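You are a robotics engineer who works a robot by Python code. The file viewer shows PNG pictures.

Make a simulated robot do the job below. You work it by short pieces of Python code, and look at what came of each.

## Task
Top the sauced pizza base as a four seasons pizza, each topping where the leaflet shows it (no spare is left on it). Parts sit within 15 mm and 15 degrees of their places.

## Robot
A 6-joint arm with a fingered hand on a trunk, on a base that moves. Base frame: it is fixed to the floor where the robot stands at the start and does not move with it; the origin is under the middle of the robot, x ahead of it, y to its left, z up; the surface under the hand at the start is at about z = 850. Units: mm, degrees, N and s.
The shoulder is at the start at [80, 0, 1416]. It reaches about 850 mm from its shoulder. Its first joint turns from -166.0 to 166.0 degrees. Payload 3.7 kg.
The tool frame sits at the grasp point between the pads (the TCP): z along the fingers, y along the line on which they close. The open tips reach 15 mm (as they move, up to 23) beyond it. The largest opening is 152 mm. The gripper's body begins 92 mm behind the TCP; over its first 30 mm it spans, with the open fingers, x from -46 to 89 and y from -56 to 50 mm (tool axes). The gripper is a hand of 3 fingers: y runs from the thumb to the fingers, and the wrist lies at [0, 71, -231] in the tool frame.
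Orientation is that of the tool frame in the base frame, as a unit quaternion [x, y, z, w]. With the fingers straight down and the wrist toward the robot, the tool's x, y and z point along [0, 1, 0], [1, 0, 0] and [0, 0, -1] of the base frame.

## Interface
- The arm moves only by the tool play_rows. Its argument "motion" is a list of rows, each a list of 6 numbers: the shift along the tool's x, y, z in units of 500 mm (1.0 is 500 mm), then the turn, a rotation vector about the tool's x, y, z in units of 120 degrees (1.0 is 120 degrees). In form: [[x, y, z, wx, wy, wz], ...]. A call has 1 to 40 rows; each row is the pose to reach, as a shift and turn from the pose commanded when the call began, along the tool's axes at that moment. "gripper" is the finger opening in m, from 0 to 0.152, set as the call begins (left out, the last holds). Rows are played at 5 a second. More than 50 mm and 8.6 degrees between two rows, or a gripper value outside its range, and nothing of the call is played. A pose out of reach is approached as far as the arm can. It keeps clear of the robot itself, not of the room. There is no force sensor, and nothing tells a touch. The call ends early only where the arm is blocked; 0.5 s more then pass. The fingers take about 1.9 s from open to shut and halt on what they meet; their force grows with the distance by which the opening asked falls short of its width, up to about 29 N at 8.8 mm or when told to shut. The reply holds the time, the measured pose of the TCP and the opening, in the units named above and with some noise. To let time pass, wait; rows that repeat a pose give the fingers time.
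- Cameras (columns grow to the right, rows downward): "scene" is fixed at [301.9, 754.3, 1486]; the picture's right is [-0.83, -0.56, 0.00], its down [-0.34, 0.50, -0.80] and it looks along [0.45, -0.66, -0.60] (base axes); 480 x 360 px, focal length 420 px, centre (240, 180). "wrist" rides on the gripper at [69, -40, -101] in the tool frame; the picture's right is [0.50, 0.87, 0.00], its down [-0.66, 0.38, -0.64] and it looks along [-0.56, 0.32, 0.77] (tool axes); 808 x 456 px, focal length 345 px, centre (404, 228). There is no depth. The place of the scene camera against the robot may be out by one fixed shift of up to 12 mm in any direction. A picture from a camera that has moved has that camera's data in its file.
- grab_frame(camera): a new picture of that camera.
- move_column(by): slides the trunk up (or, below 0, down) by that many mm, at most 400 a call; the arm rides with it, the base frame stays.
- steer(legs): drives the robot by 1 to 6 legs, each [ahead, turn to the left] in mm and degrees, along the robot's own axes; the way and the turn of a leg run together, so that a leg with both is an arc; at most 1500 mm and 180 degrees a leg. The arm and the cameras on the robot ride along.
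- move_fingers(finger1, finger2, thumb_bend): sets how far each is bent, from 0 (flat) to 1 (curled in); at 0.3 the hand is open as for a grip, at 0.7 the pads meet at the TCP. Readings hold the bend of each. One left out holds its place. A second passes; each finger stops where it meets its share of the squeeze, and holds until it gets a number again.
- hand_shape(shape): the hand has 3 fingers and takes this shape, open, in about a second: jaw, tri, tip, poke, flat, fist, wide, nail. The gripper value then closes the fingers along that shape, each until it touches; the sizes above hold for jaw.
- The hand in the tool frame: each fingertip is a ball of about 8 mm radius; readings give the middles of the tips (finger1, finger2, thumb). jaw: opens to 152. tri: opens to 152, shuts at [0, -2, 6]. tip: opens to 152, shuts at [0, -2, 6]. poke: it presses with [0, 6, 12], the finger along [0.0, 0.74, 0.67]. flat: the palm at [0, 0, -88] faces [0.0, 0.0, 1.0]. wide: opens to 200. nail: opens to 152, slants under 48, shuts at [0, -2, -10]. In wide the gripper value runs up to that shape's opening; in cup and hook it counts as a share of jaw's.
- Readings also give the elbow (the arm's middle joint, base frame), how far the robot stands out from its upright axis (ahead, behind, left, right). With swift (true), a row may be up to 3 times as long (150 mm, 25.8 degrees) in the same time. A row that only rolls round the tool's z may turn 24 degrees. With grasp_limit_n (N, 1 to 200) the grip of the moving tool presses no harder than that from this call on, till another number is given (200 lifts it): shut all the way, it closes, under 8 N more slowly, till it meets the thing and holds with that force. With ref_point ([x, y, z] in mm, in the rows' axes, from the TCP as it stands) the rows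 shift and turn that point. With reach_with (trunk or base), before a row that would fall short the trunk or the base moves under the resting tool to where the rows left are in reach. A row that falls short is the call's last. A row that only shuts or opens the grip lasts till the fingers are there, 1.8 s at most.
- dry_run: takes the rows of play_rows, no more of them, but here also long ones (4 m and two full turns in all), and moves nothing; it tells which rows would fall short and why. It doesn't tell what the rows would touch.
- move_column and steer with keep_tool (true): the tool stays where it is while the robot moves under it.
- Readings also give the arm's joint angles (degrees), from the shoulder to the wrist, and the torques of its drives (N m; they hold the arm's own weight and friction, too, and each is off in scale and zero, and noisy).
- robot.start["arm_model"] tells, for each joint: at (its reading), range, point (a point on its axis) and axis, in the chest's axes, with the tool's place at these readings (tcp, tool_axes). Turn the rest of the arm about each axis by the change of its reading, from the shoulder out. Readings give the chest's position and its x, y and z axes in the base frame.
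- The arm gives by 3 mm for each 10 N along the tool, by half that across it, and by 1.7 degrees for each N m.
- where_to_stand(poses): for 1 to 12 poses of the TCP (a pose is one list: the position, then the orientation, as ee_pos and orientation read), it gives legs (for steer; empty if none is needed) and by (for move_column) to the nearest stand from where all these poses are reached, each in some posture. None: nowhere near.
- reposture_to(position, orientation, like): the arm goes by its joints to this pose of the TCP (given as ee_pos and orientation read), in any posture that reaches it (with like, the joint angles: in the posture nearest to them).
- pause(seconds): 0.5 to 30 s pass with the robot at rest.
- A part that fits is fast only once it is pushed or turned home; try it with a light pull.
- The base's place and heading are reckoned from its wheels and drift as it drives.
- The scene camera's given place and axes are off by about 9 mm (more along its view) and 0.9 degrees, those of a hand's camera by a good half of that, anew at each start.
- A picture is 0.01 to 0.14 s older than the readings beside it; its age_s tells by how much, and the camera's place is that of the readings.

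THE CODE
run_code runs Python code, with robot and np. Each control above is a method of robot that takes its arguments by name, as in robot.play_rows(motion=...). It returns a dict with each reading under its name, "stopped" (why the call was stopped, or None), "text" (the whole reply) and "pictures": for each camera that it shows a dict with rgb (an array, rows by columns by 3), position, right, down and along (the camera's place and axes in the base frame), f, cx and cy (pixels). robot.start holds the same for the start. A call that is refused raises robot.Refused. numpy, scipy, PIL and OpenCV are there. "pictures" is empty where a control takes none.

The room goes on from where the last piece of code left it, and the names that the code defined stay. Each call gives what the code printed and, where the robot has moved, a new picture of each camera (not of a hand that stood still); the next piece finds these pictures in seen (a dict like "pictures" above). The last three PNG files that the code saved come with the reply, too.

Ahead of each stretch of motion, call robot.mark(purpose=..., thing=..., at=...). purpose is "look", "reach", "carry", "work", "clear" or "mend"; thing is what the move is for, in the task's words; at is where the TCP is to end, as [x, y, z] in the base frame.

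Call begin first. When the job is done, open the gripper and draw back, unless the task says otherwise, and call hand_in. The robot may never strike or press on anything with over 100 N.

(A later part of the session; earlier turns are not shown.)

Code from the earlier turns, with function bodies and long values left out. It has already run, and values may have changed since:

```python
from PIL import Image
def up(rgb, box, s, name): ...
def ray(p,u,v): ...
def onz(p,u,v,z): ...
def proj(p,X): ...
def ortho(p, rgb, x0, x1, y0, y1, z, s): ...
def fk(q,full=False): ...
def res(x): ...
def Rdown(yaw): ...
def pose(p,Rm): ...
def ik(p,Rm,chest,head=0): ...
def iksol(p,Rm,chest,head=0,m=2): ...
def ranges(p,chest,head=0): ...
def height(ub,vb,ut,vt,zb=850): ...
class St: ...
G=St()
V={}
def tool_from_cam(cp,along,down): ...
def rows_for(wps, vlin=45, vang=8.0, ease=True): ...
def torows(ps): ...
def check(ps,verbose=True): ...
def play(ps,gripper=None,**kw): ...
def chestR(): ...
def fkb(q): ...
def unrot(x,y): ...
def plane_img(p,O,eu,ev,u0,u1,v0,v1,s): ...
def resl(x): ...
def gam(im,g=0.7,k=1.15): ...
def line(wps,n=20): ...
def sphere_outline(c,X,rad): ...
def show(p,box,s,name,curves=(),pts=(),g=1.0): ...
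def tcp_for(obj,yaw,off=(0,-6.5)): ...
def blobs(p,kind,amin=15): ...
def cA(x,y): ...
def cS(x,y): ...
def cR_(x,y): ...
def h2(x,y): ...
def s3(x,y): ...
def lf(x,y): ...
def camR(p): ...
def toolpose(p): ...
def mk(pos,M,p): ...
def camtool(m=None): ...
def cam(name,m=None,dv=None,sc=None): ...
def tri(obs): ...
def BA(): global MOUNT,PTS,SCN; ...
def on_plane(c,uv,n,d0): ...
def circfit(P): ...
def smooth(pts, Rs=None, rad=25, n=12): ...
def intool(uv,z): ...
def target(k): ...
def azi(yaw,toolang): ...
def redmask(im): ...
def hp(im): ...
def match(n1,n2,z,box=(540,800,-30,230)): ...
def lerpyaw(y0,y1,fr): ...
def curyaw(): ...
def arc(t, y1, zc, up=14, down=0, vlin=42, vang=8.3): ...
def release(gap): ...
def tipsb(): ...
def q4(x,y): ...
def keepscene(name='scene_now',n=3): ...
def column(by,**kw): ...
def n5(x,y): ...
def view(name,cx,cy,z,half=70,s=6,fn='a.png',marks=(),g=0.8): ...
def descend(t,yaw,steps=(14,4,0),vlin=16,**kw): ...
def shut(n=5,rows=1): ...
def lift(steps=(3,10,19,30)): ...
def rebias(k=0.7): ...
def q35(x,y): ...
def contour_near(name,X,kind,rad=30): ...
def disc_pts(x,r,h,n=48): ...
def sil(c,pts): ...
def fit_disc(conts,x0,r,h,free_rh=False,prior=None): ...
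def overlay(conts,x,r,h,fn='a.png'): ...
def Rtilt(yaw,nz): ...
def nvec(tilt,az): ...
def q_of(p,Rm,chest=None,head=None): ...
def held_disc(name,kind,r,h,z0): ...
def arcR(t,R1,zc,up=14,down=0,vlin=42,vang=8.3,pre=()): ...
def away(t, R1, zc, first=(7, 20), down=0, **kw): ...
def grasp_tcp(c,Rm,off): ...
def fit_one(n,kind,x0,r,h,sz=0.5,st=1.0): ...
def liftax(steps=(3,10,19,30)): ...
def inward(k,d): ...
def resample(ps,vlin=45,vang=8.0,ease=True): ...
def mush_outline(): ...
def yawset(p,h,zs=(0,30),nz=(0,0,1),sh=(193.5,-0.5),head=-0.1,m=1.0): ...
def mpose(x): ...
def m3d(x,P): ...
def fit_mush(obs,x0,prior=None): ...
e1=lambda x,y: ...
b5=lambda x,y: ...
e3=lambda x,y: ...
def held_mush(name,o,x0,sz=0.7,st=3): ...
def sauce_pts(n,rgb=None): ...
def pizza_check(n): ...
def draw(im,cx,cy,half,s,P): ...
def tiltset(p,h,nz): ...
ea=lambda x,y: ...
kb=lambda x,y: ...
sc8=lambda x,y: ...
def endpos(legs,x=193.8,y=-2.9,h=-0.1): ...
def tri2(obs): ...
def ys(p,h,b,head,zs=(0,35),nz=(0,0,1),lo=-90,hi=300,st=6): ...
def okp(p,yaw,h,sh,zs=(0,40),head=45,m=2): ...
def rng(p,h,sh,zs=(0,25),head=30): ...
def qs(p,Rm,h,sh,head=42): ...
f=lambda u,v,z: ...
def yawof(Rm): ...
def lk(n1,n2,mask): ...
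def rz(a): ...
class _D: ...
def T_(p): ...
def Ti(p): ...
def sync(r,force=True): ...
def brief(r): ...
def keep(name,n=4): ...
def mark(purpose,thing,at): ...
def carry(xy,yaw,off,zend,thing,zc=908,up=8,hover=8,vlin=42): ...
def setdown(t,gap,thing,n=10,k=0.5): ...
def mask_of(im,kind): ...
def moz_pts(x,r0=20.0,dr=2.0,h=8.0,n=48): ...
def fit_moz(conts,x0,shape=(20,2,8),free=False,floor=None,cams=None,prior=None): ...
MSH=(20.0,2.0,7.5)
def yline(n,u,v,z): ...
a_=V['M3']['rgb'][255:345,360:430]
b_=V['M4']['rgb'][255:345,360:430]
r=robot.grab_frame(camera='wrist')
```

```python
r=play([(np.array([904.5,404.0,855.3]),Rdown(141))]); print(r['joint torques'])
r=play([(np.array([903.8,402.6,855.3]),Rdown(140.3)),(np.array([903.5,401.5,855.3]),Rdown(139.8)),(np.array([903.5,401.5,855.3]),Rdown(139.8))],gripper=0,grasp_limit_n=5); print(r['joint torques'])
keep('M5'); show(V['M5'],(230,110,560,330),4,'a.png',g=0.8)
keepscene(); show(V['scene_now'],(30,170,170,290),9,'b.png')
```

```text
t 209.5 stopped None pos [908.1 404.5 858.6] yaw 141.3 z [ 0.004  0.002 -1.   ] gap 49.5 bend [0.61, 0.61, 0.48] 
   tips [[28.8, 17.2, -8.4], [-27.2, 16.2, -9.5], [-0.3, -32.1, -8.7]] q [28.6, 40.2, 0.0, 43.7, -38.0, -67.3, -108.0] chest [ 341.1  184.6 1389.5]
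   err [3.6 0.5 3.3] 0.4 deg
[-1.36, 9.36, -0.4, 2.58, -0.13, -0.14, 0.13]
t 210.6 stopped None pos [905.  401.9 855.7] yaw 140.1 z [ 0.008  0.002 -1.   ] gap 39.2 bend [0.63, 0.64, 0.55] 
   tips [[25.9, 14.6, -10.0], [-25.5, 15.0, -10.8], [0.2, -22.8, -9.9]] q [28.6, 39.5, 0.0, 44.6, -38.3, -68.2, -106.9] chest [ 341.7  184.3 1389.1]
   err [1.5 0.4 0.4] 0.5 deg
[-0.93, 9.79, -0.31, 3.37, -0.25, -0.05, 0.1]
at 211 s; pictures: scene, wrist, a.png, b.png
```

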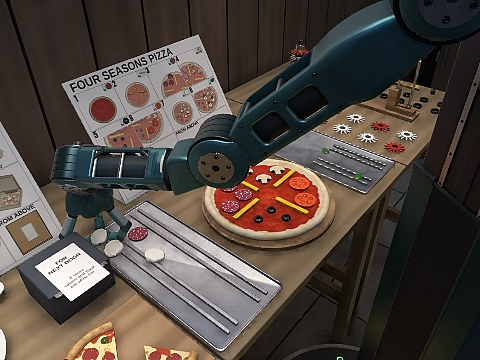

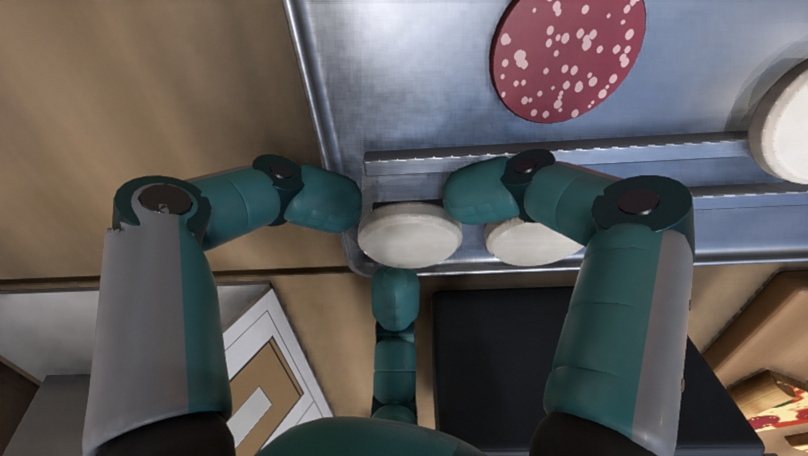

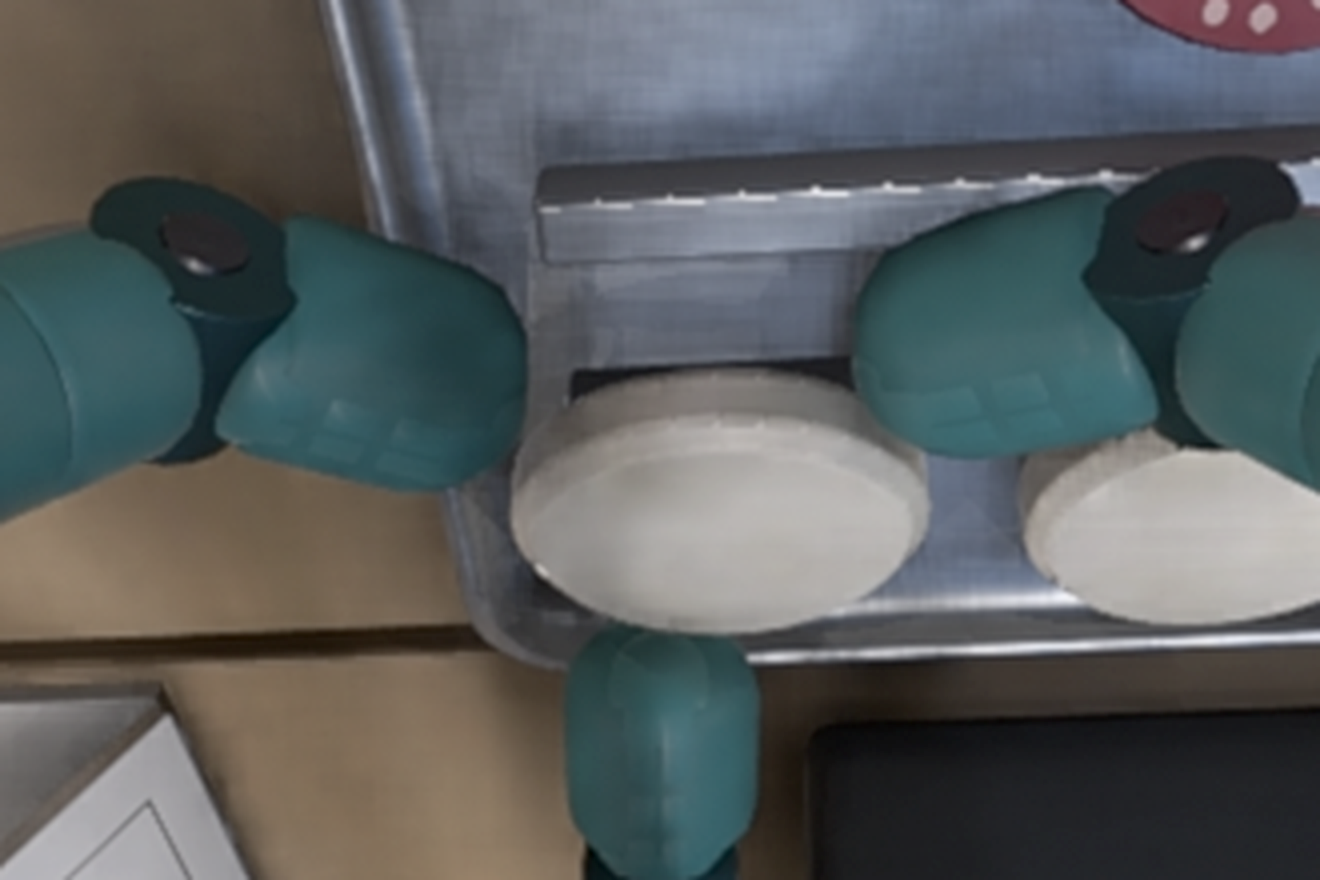

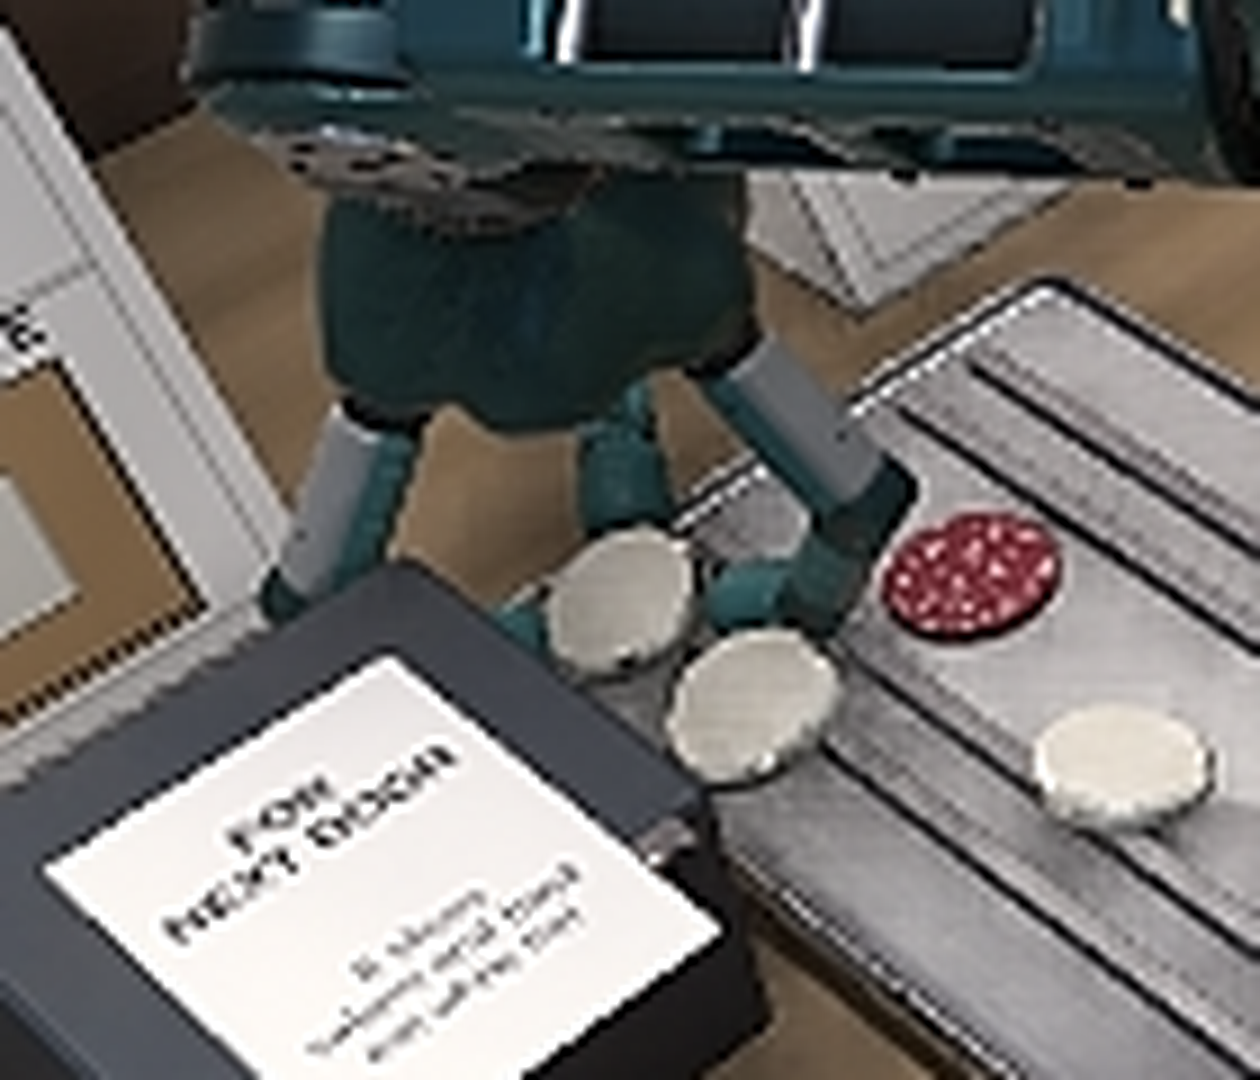

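```python
mark('carry','mozzarella slice',[*target('t1'),880])
r=lift((3,8,14))
keep('M6'); show(V['M6'],(230,110,560,330),4,'a.png',g=0.8)
keepscene(); show(V['scene_now'],(30,170,170,290),9,'b.png')
```

```text
t 211.7 stopped None pos [905.5 399.7 868. ] yaw 140.2 z [ 0.004 -0.003 -1.   ] gap 33.3 bend [0.63, 0.63, 0.58] 
   tips [[25.9, 14.6, -10.0], [-25.8, 15.2, -10.1], [0.1, -16.9, -10.4]] q [28.8, 38.6, 0.0, 49.2, -37.4, -71.2, -109.6] chest [ 341.9  184.4 1389.2]
   err [ 2.  -1.8 -1.3] 0.5 deg
at 213 s; pictures: scene, wrist, a.png, b.png
```

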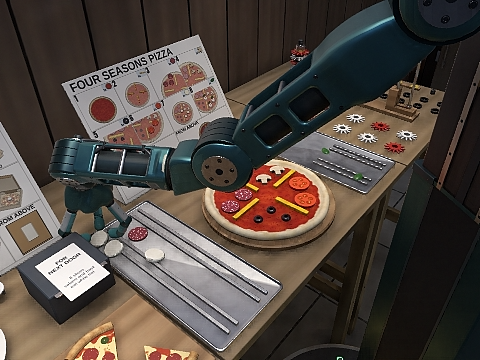

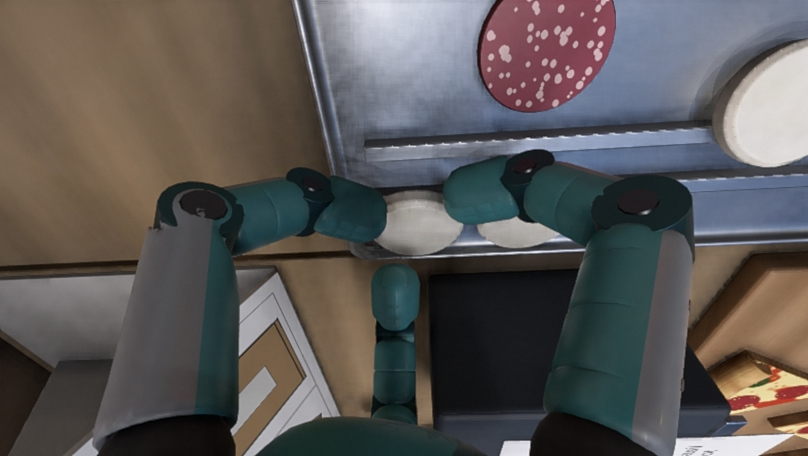

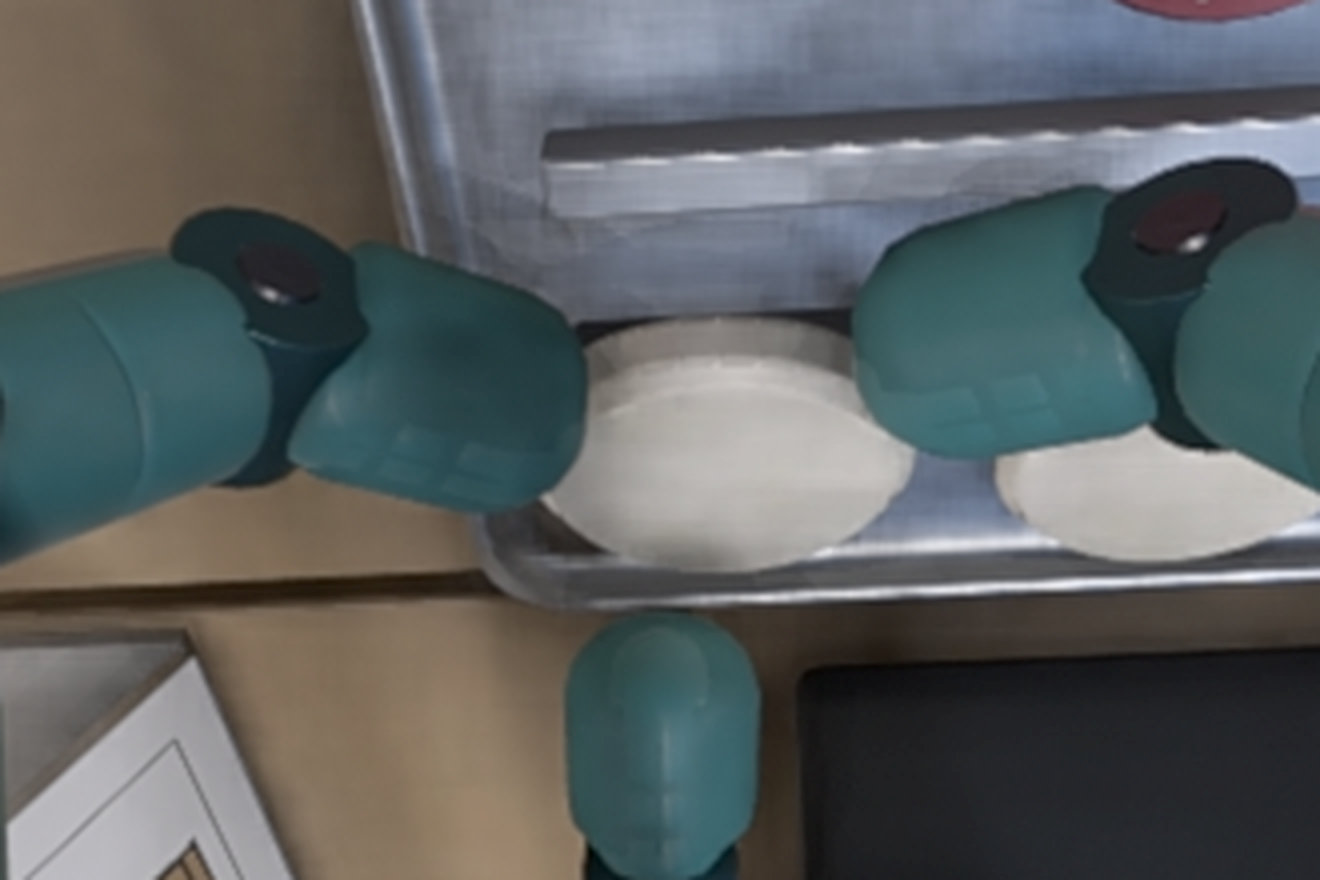

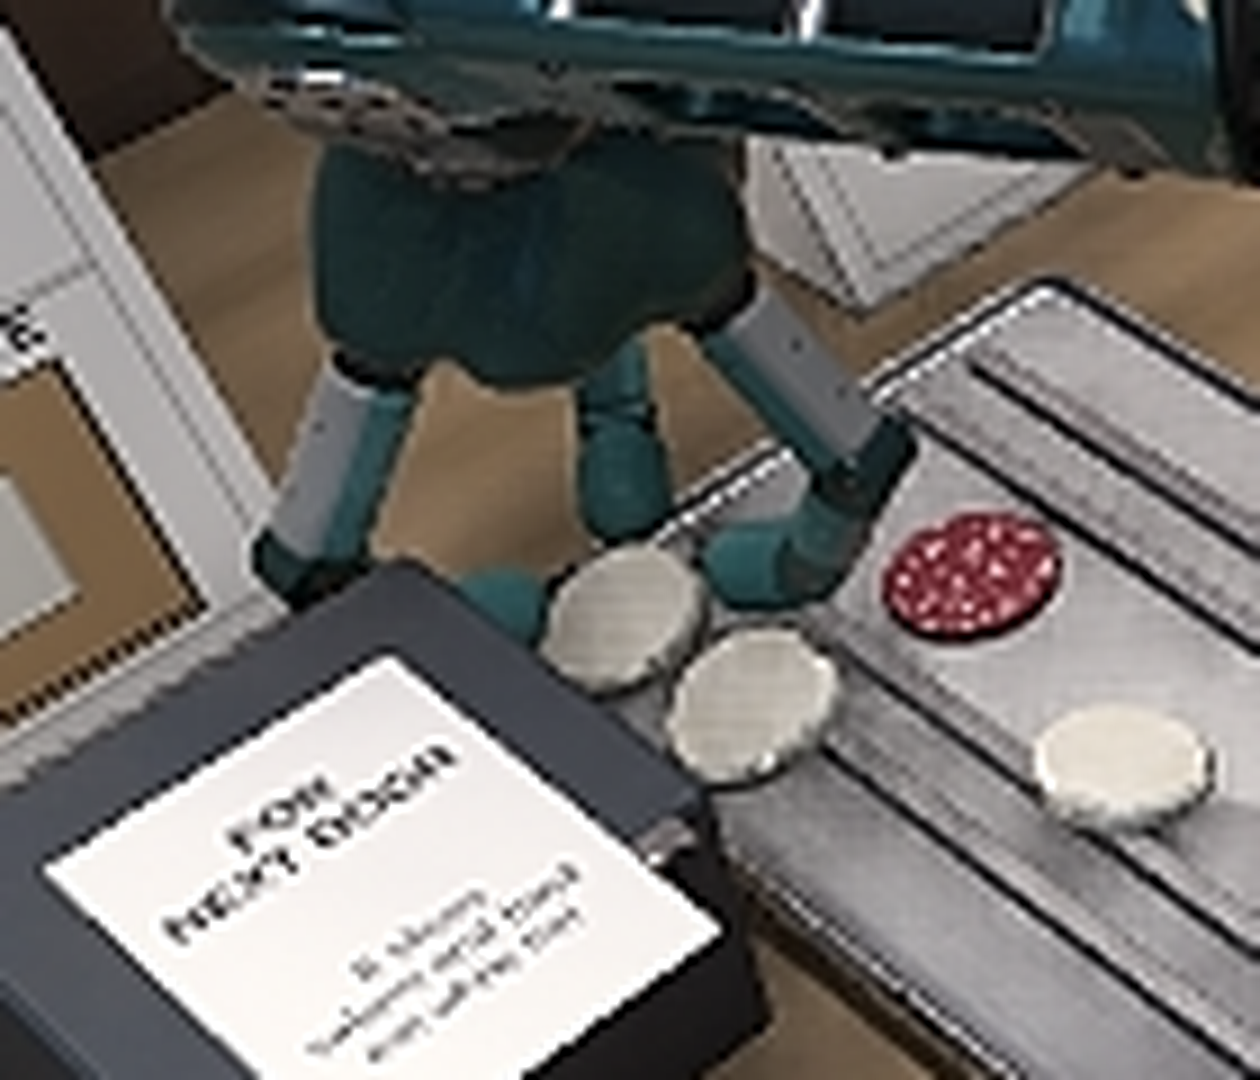

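```python
Q=np.array([(600,342),(660,322),(730,317),(800,328),(850,352),(912,450),(905,485),(860,535),(790,565),(720,572),(650,562),(590,537),(555,505)])/4+[230,110]
xm,e_=fit_moz({'M6':Q},[898,408,862.5,1.5,17],shape=MSH,prior=lambda x:[(x[2]-862.6)/0.7,(x[3]-1.7)/2,(x[4]-17.5)/2]); print(xm.round(1),e_)
Q2=np.array([(997,470),(1010,510),(1060,546),(1130,562),(1200,558),(1270,535),(1315,510)])/4+[230,110]
xn,e_=fit_moz({'M6':Q2},[853,415,862.5,1.5,17],shape=MSH,prior=lambda x:[(x[2]-862.6)/0.7,(x[3]-1.7)/2,(x[4]-17.5)/2]); print(xn.round(1),e_)
show(V['M6'],(230,110,560,330),4,'a.png',curves=[sil(cam('M6'),moz_pts(x,*MSH)[0])[0] for x in (xm,xn)],g=0.8)
TIP50=np.array([[28.8,17.2,-8.4],[-29,17.2,-8.2],[-0.5,-32.7,-8.4]])
Rm=Rtilt(141,nvec(7,81))
for f2 in ([907.5,437.5,867.0],[905.6,425.6,865]):
    t=np.array(f2)-Rm@TIP50[1]; print(t.round(1),(t+TIP50@Rm.T).round(1).tolist(),q_of(t,Rm))
```

```text
[899.6 407.7 862.8   3.8  15.5] 0.4380873303309393
[850.8 414.4 862.5  -0.8  16.3] 0.6132687073006463
[902.5 403.4 863. ] [[871.2, 393.0, 873.3], [907.5, 437.5, 867.0], [928.4, 384.3, 873.2]] [26.0, 44.0, 35.0, -44.0, -70.0, -105.0]
[900.6 391.5 861. ] [[869.3, 381.1, 871.3], [905.6, 425.6, 865.0], [926.5, 372.4, 871.2]] [27.0, 42.0, 40.0, -44.0, -71.0, -107.0]
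at 213 s; pictures: a.png
```

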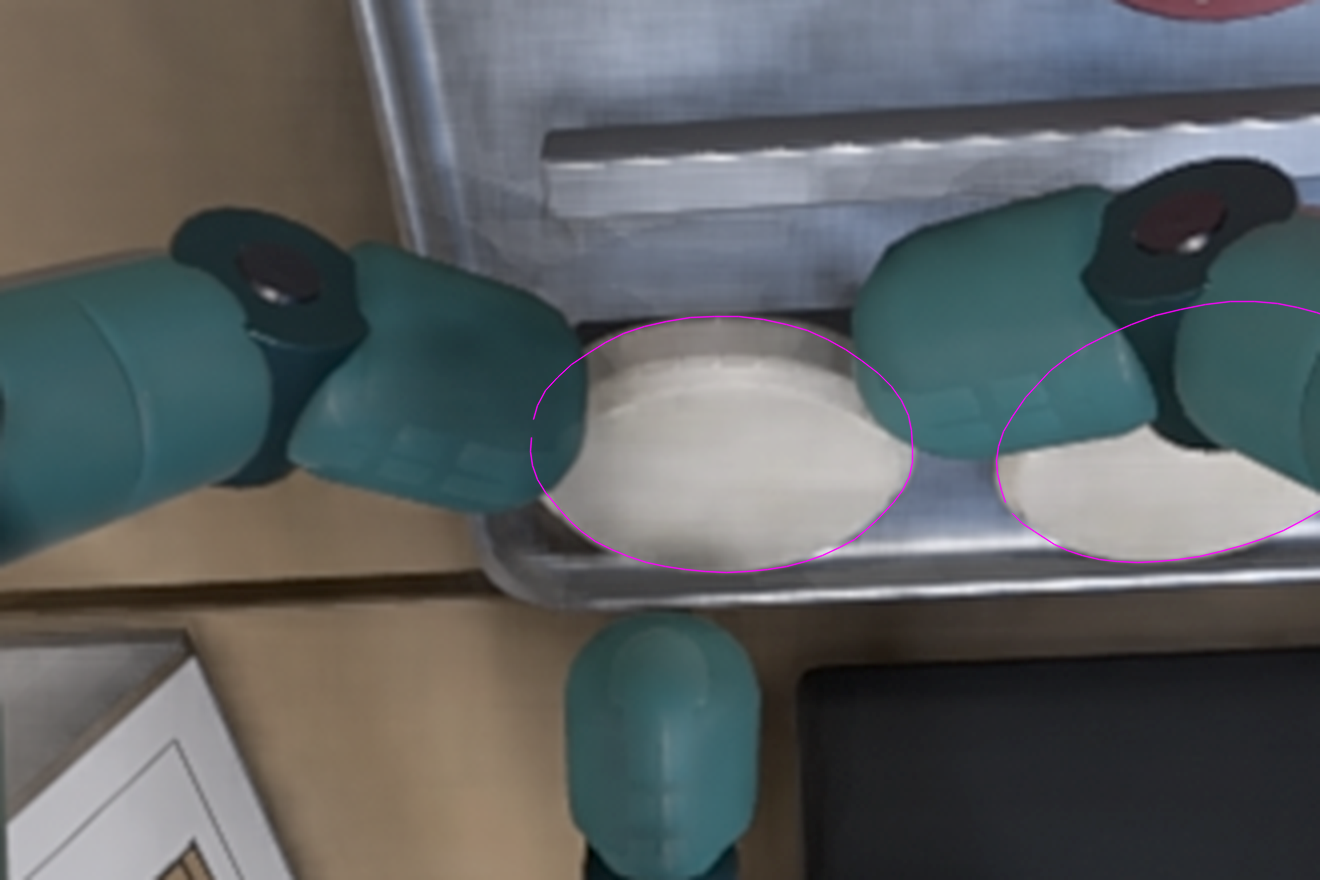

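```python
rebias(0.5)
Rm=Rtilt(141,nvec(7,81))
tf=lambda f2: np.array(f2,float)-Rm@TIP50[1]
mark('mend','mozzarella slice',tf([905.2,423.5,865]))
t0=tf([907.3,438,877]); 
ps=[((G.p+t0)/2+[0,0,1],Rtilt(140.5,nvec(3.5,81))),(t0,Rm),(tf([907.3,438,871]),Rm),(tf([907.3,437.5,867]),Rm)]
assert check(ps)==0
r=play(ps,gripper=50,grasp_limit_n=10); print(tipsb().round(1),r['joint torques'])
keep('M7'); show(V['M7'],(230,110,560,330),4,'a.png',g=0.8)
```

```text
t 213.9 stopped None pos [904.2 403.7 862.8] yaw 141.1 z [-0.017 -0.118 -0.993] gap 49.1 bend [0.61, 0.61, 0.48] 
   tips [[29.1, 16.7, -8.8], [-27.3, 16.0, -9.1], [0.2, -33.6, -8.0]] q [25.9, 44.0, 0.0, 36.6, -44.1, -70.6, -105.4] chest [ 340.5  184.6 1385.9]
   err [ 1.9  0.3 -0.2] 0.2 deg
[[873.  392.8 873.5]
 [909.1 435.9 868.1]
 [930.3 383.5 872.8]] [-0.05, 13.25, -0.46, 3.41, -0.6, 0.24, 0.24]
at 214 s; pictures: scene, wrist, a.png
```

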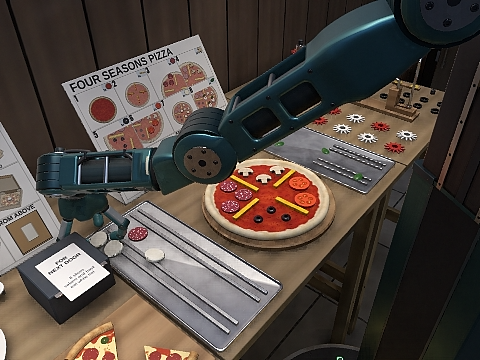

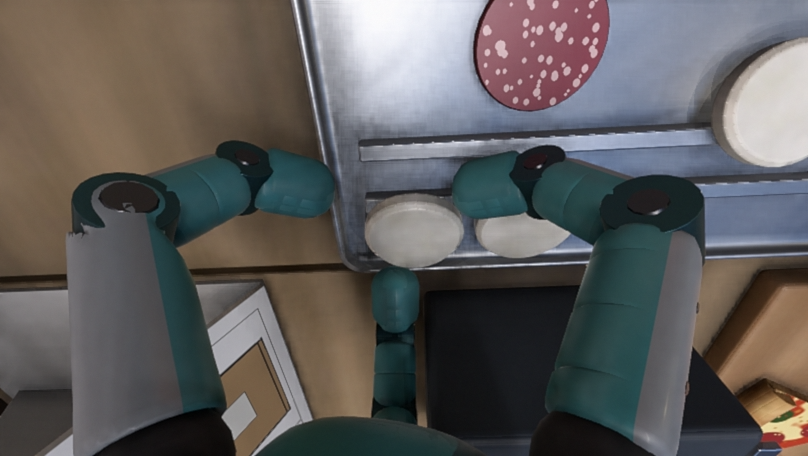

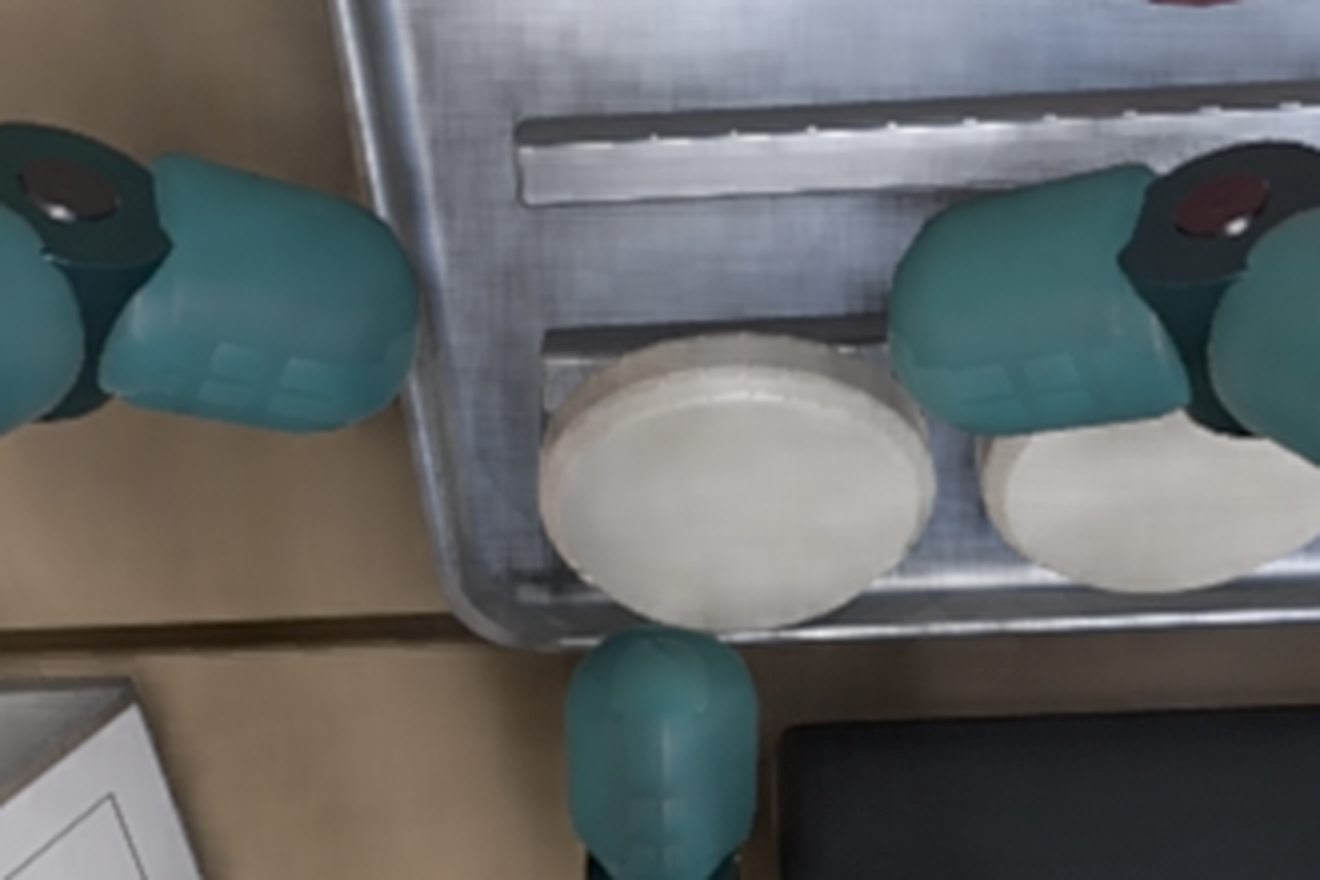

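```python
Q=np.array([(540,490),(548,430),(590,378),(660,343),(740,333),(820,343),(885,382),(922,430),(936,485),(920,540),(875,585),(800,620),(730,630),(640,615),(580,578),(550,535)])/4+[230,110]
for pr in (lambda x:[(x[2]-862.6)/0.7,(x[3]-1.7)/2,(x[4]-17.5)/2], lambda x:[(x[2]-862.6)/3,(x[3]-1.7)/5,(x[4]-17.5)/10]):
    xm,e_=fit_moz({'M7':Q},[898,408,862.5,1.5,17],shape=MSH,prior=pr); print(xm.round(1),e_)
for nme,uv in (('M7',(230+520/4,110+147/4)),('M4',(230+578/4,110+172/4)),('M6',(230+548/4,110+163/4)),('M3',(330+235/6,100+168/6))): print('railC end',nme,onz(cam(nme),*uv,860).round(1))
keepscene(); show(V['scene_now'],(30,170,170,290),9,'b.png',curves=[sil(cam('scene_now'),moz_pts(xm,*MSH)[0])[0]])
view('M7',885,410,860,half=55,s=8,fn='a.png',marks=[(*xm[:2],20),(*tipsb()[1,:2],9),(*tipsb()[0,:2],9)]);
```

```text
[896.9 411.3 862.8   2.1  12.2] 0.7849866073128814
[896.9 411.2 862.9   2.3  12.1] 0.5029336585168175
railC end M7 [910.9 373.4 860. ]
railC end M4 [910.6 374.  860. ]
railC end M6 [910.2 373.2 860. ]
railC end M3 [910.9 374.1 860. ]
at 214 s; pictures: b.png, a.png
```

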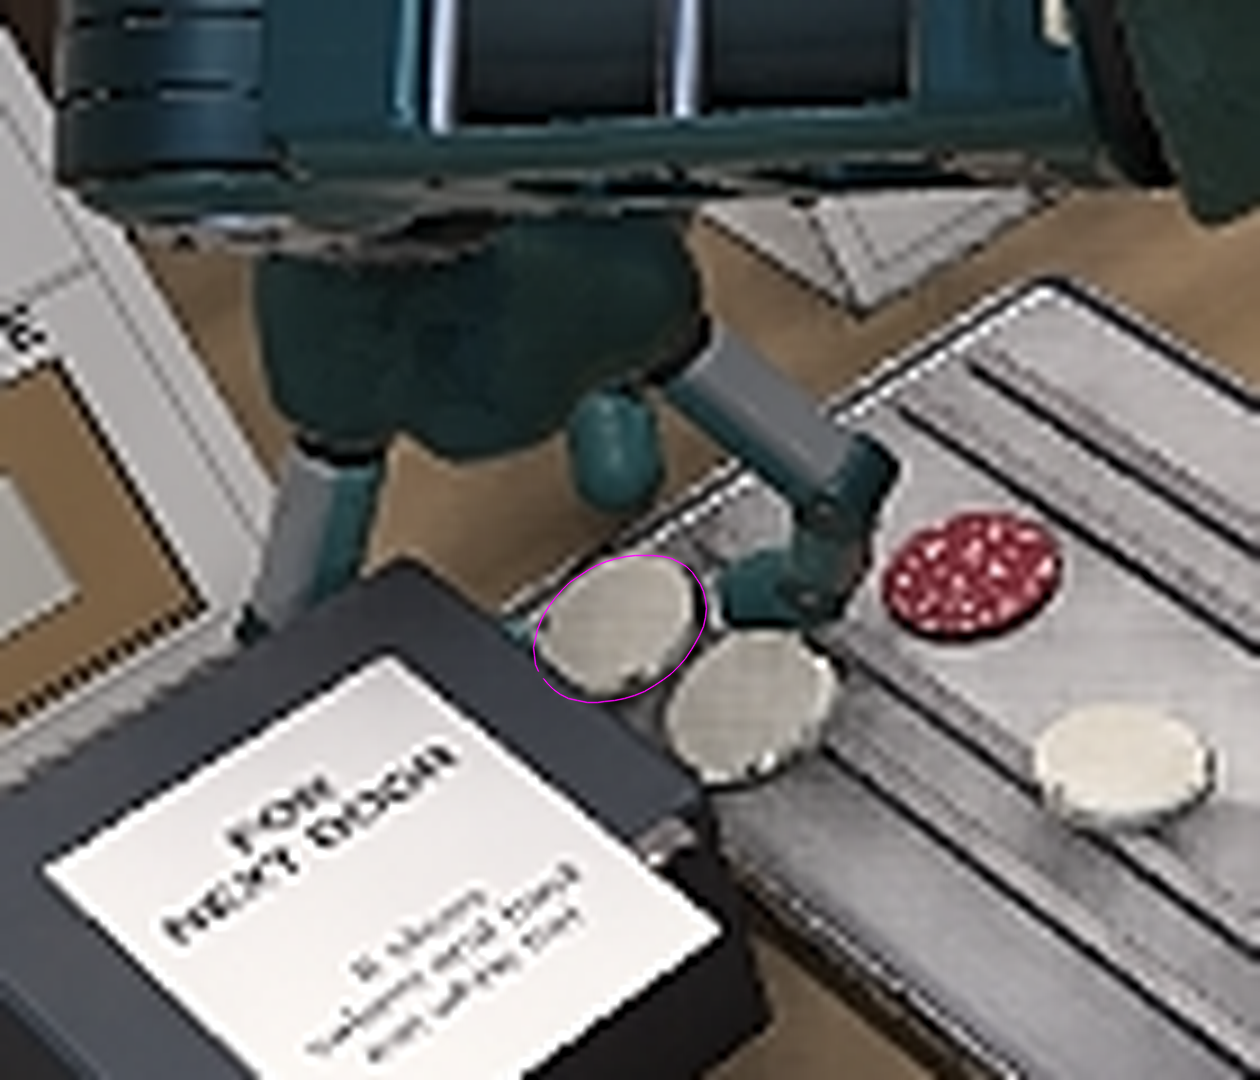

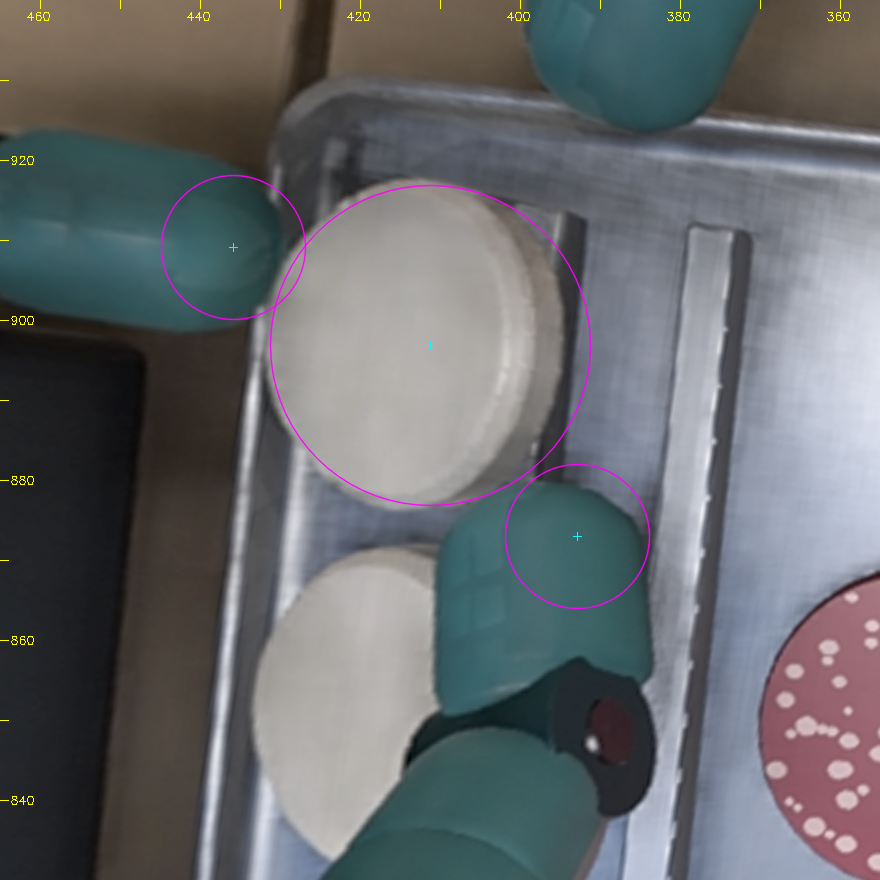

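```python
rebias(0.5)
ps=[]
for f2,az_ in [((907.3,434,866.3),80),((905.8,430,865.6),77.5),((904.4,426,865.2),75),((903,421.5,865.2),72.5),((901.6,417,865.2),70.5),((901.3,416,865.2),70)]:
    Rm=Rtilt(az_+60,nvec(7,az_)); ps.append((np.array(f2)-Rm@TIP50[1],Rm))
assert check(ps)==0
mark('mend','mozzarella slice',ps[-1][0])
r=play(ps); print(tipsb().round(1),r['joint torques'])
keep('M8'); show(V['M8'],(230,110,560,330),4,'a.png',g=0.8)
keepscene(); show(V['scene_now'],(30,170,170,290),9,'b.png')
```

```text
t 215.6 stopped None pos [889.5 385.  861.1] yaw 130.3 z [-0.041 -0.11  -0.993] gap 50.1 bend [0.61, 0.6, 0.47] 
   tips [[29.1, 16.7, -8.8], [-30.2, 16.8, -8.2], [0.0, -33.3, -8.9]] q [27.2, 42.6, 0.0, 39.2, -44.2, -78.0, -99.2] chest [ 340.5  184.8 1386. ]
   err [-0.3  1.5 -0.1] 0.3 deg
[[856.9 380.1 871.9]
 [902.  418.  865.2]
 [911.4 360.6 871.8]] [0.03, 12.85, -0.41, 3.28, -0.87, 0.11, 0.15]
at 216 s; pictures: scene, wrist, a.png, b.png
```

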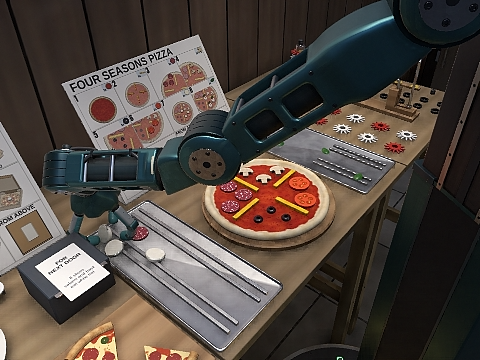

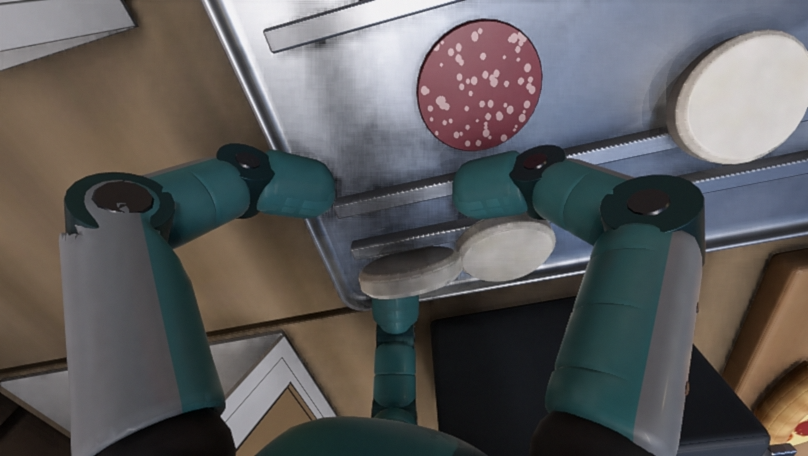

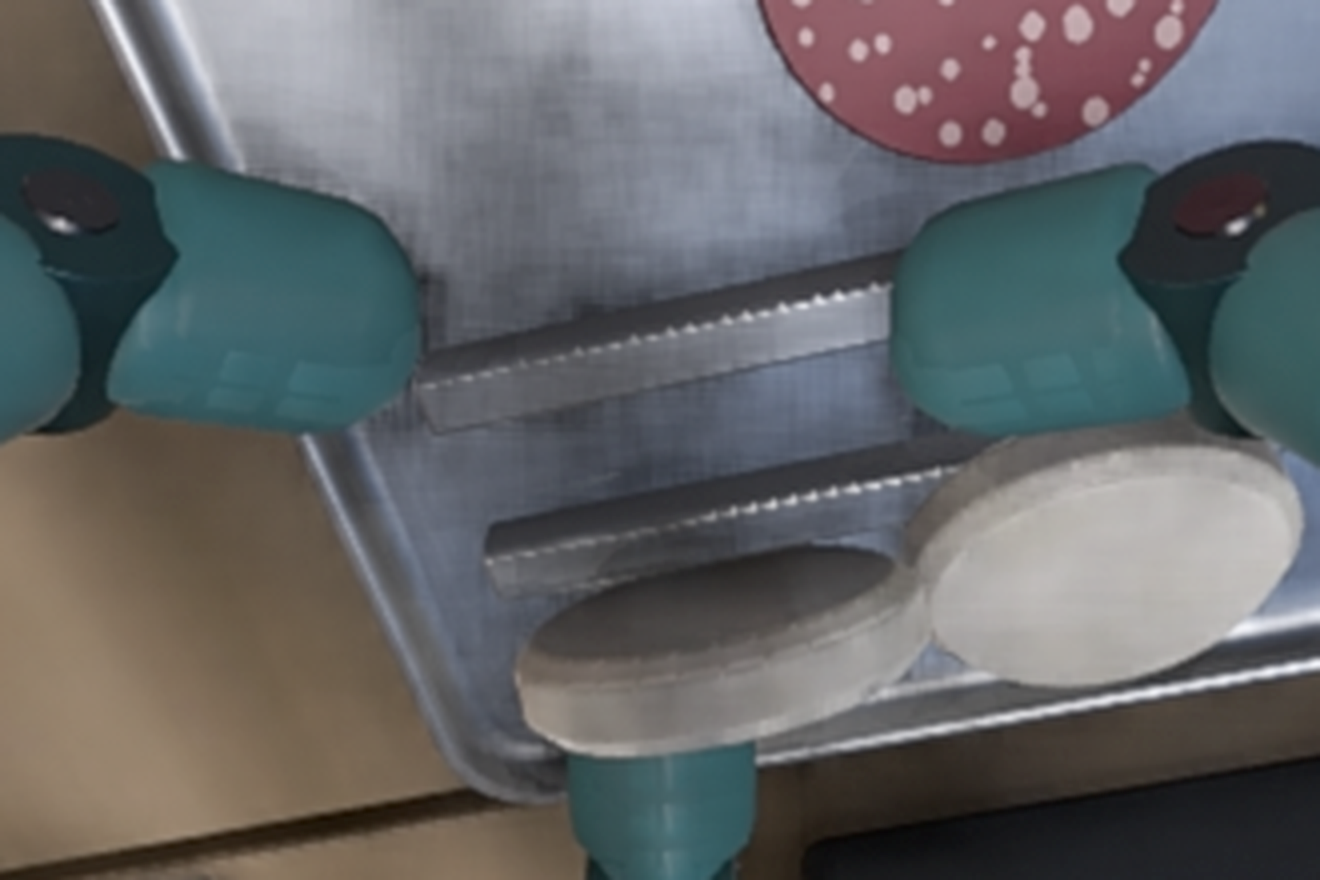

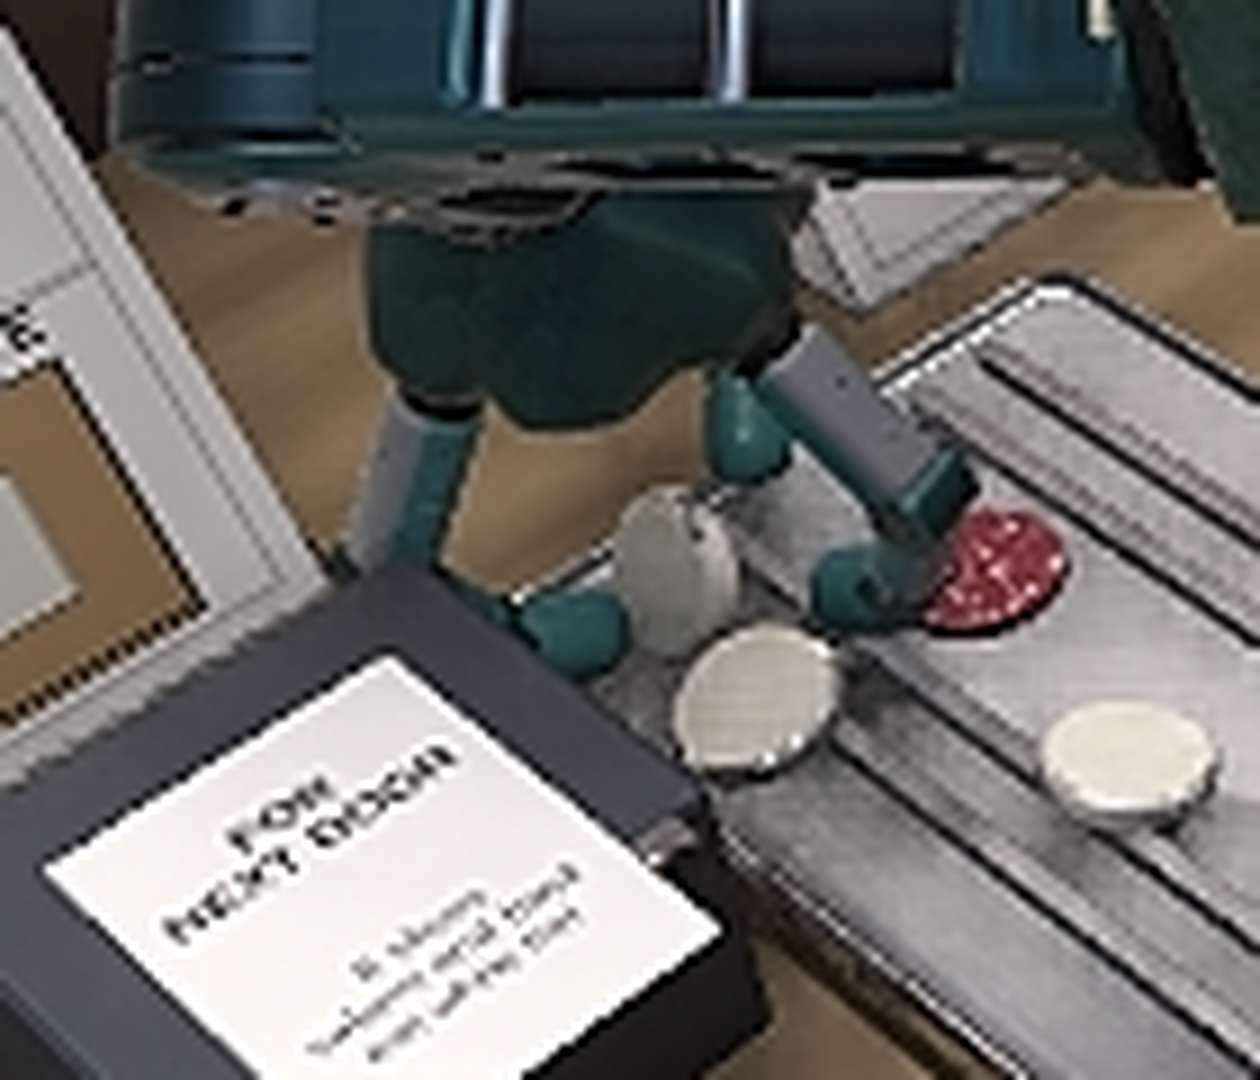

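```python
Q=np.array([(517,680),(530,635),(580,605),(660,578),(750,553),(830,545),(890,558),(925,590),(932,630),(900,675),(830,715),(750,742),(660,757),(590,752),(540,725)])/4+[230,110]
Qs=np.array([(615,540),(635,500),(670,484),(710,495),(735,540),(740,590),(720,630),(680,655),(650,645)])/9+[30,170]
best=None
for t0 in (55,65,72):
    xm,e_=fit_moz({'M8':Q},[896,400,871,15,t0],shape=MSH,floor=852.5); pts_,nz=moz_pts(xm,*MSH)
    print(xm.round(1),e_,'tilt',np.degrees(np.arccos(nz[2])).round(1),'az',np.degrees(np.arctan2(nz[1],nz[0])).round(1),'low',pts_[pts_[:,2].argmin()].round(1))
for uv in ((230+422/4,110+388/4),(230+490/4,110+562/4),(230+497/4,110+597/4)): print('rail ends',onz(cam('M8'),*uv,860).round(1))
show(V['M8'],(230,110,560,330),4,'a.png',curves=[sil(cam('M8'),pts_)[0],proj(cam('M8'),pts_[-48:])],g=0.8)
show(V['scene_now'],(30,170,170,290),9,'b.png',curves=[sil(cam('scene_now'),pts_)[0]])
print('finger2 to face',((tipsb()[1]-xm[:3])@nz).round(1), (tipsb()[1]-xm[:3]-((tipsb()[1]-xm[:3])@nz)*nz).round(1))
```

```text
[888.2 400.3 875.2  14.5  67.4] 1.0742351192586388 tilt 67.5 az 83.9 low [888.7 406.9 856.3]
[888.2 400.3 875.2  14.5  67.4] 1.0742350179417857 tilt 67.5 az 83.9 low [888.7 406.9 856.3]
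[888.2 400.3 875.2  14.5  67.4] 1.0742350018564744 tilt 67.5 az 83.9 low [888.7 406.9 856.3]
rail ends [909.5 372.1 860. ]
rail ends [912.  393.8 860. ]
rail ends [913.2 398.4 860. ]
finger2 to face 13.7 [ 12.5   5.  -15.2]
at 216 s; pictures: a.png, b.png
```

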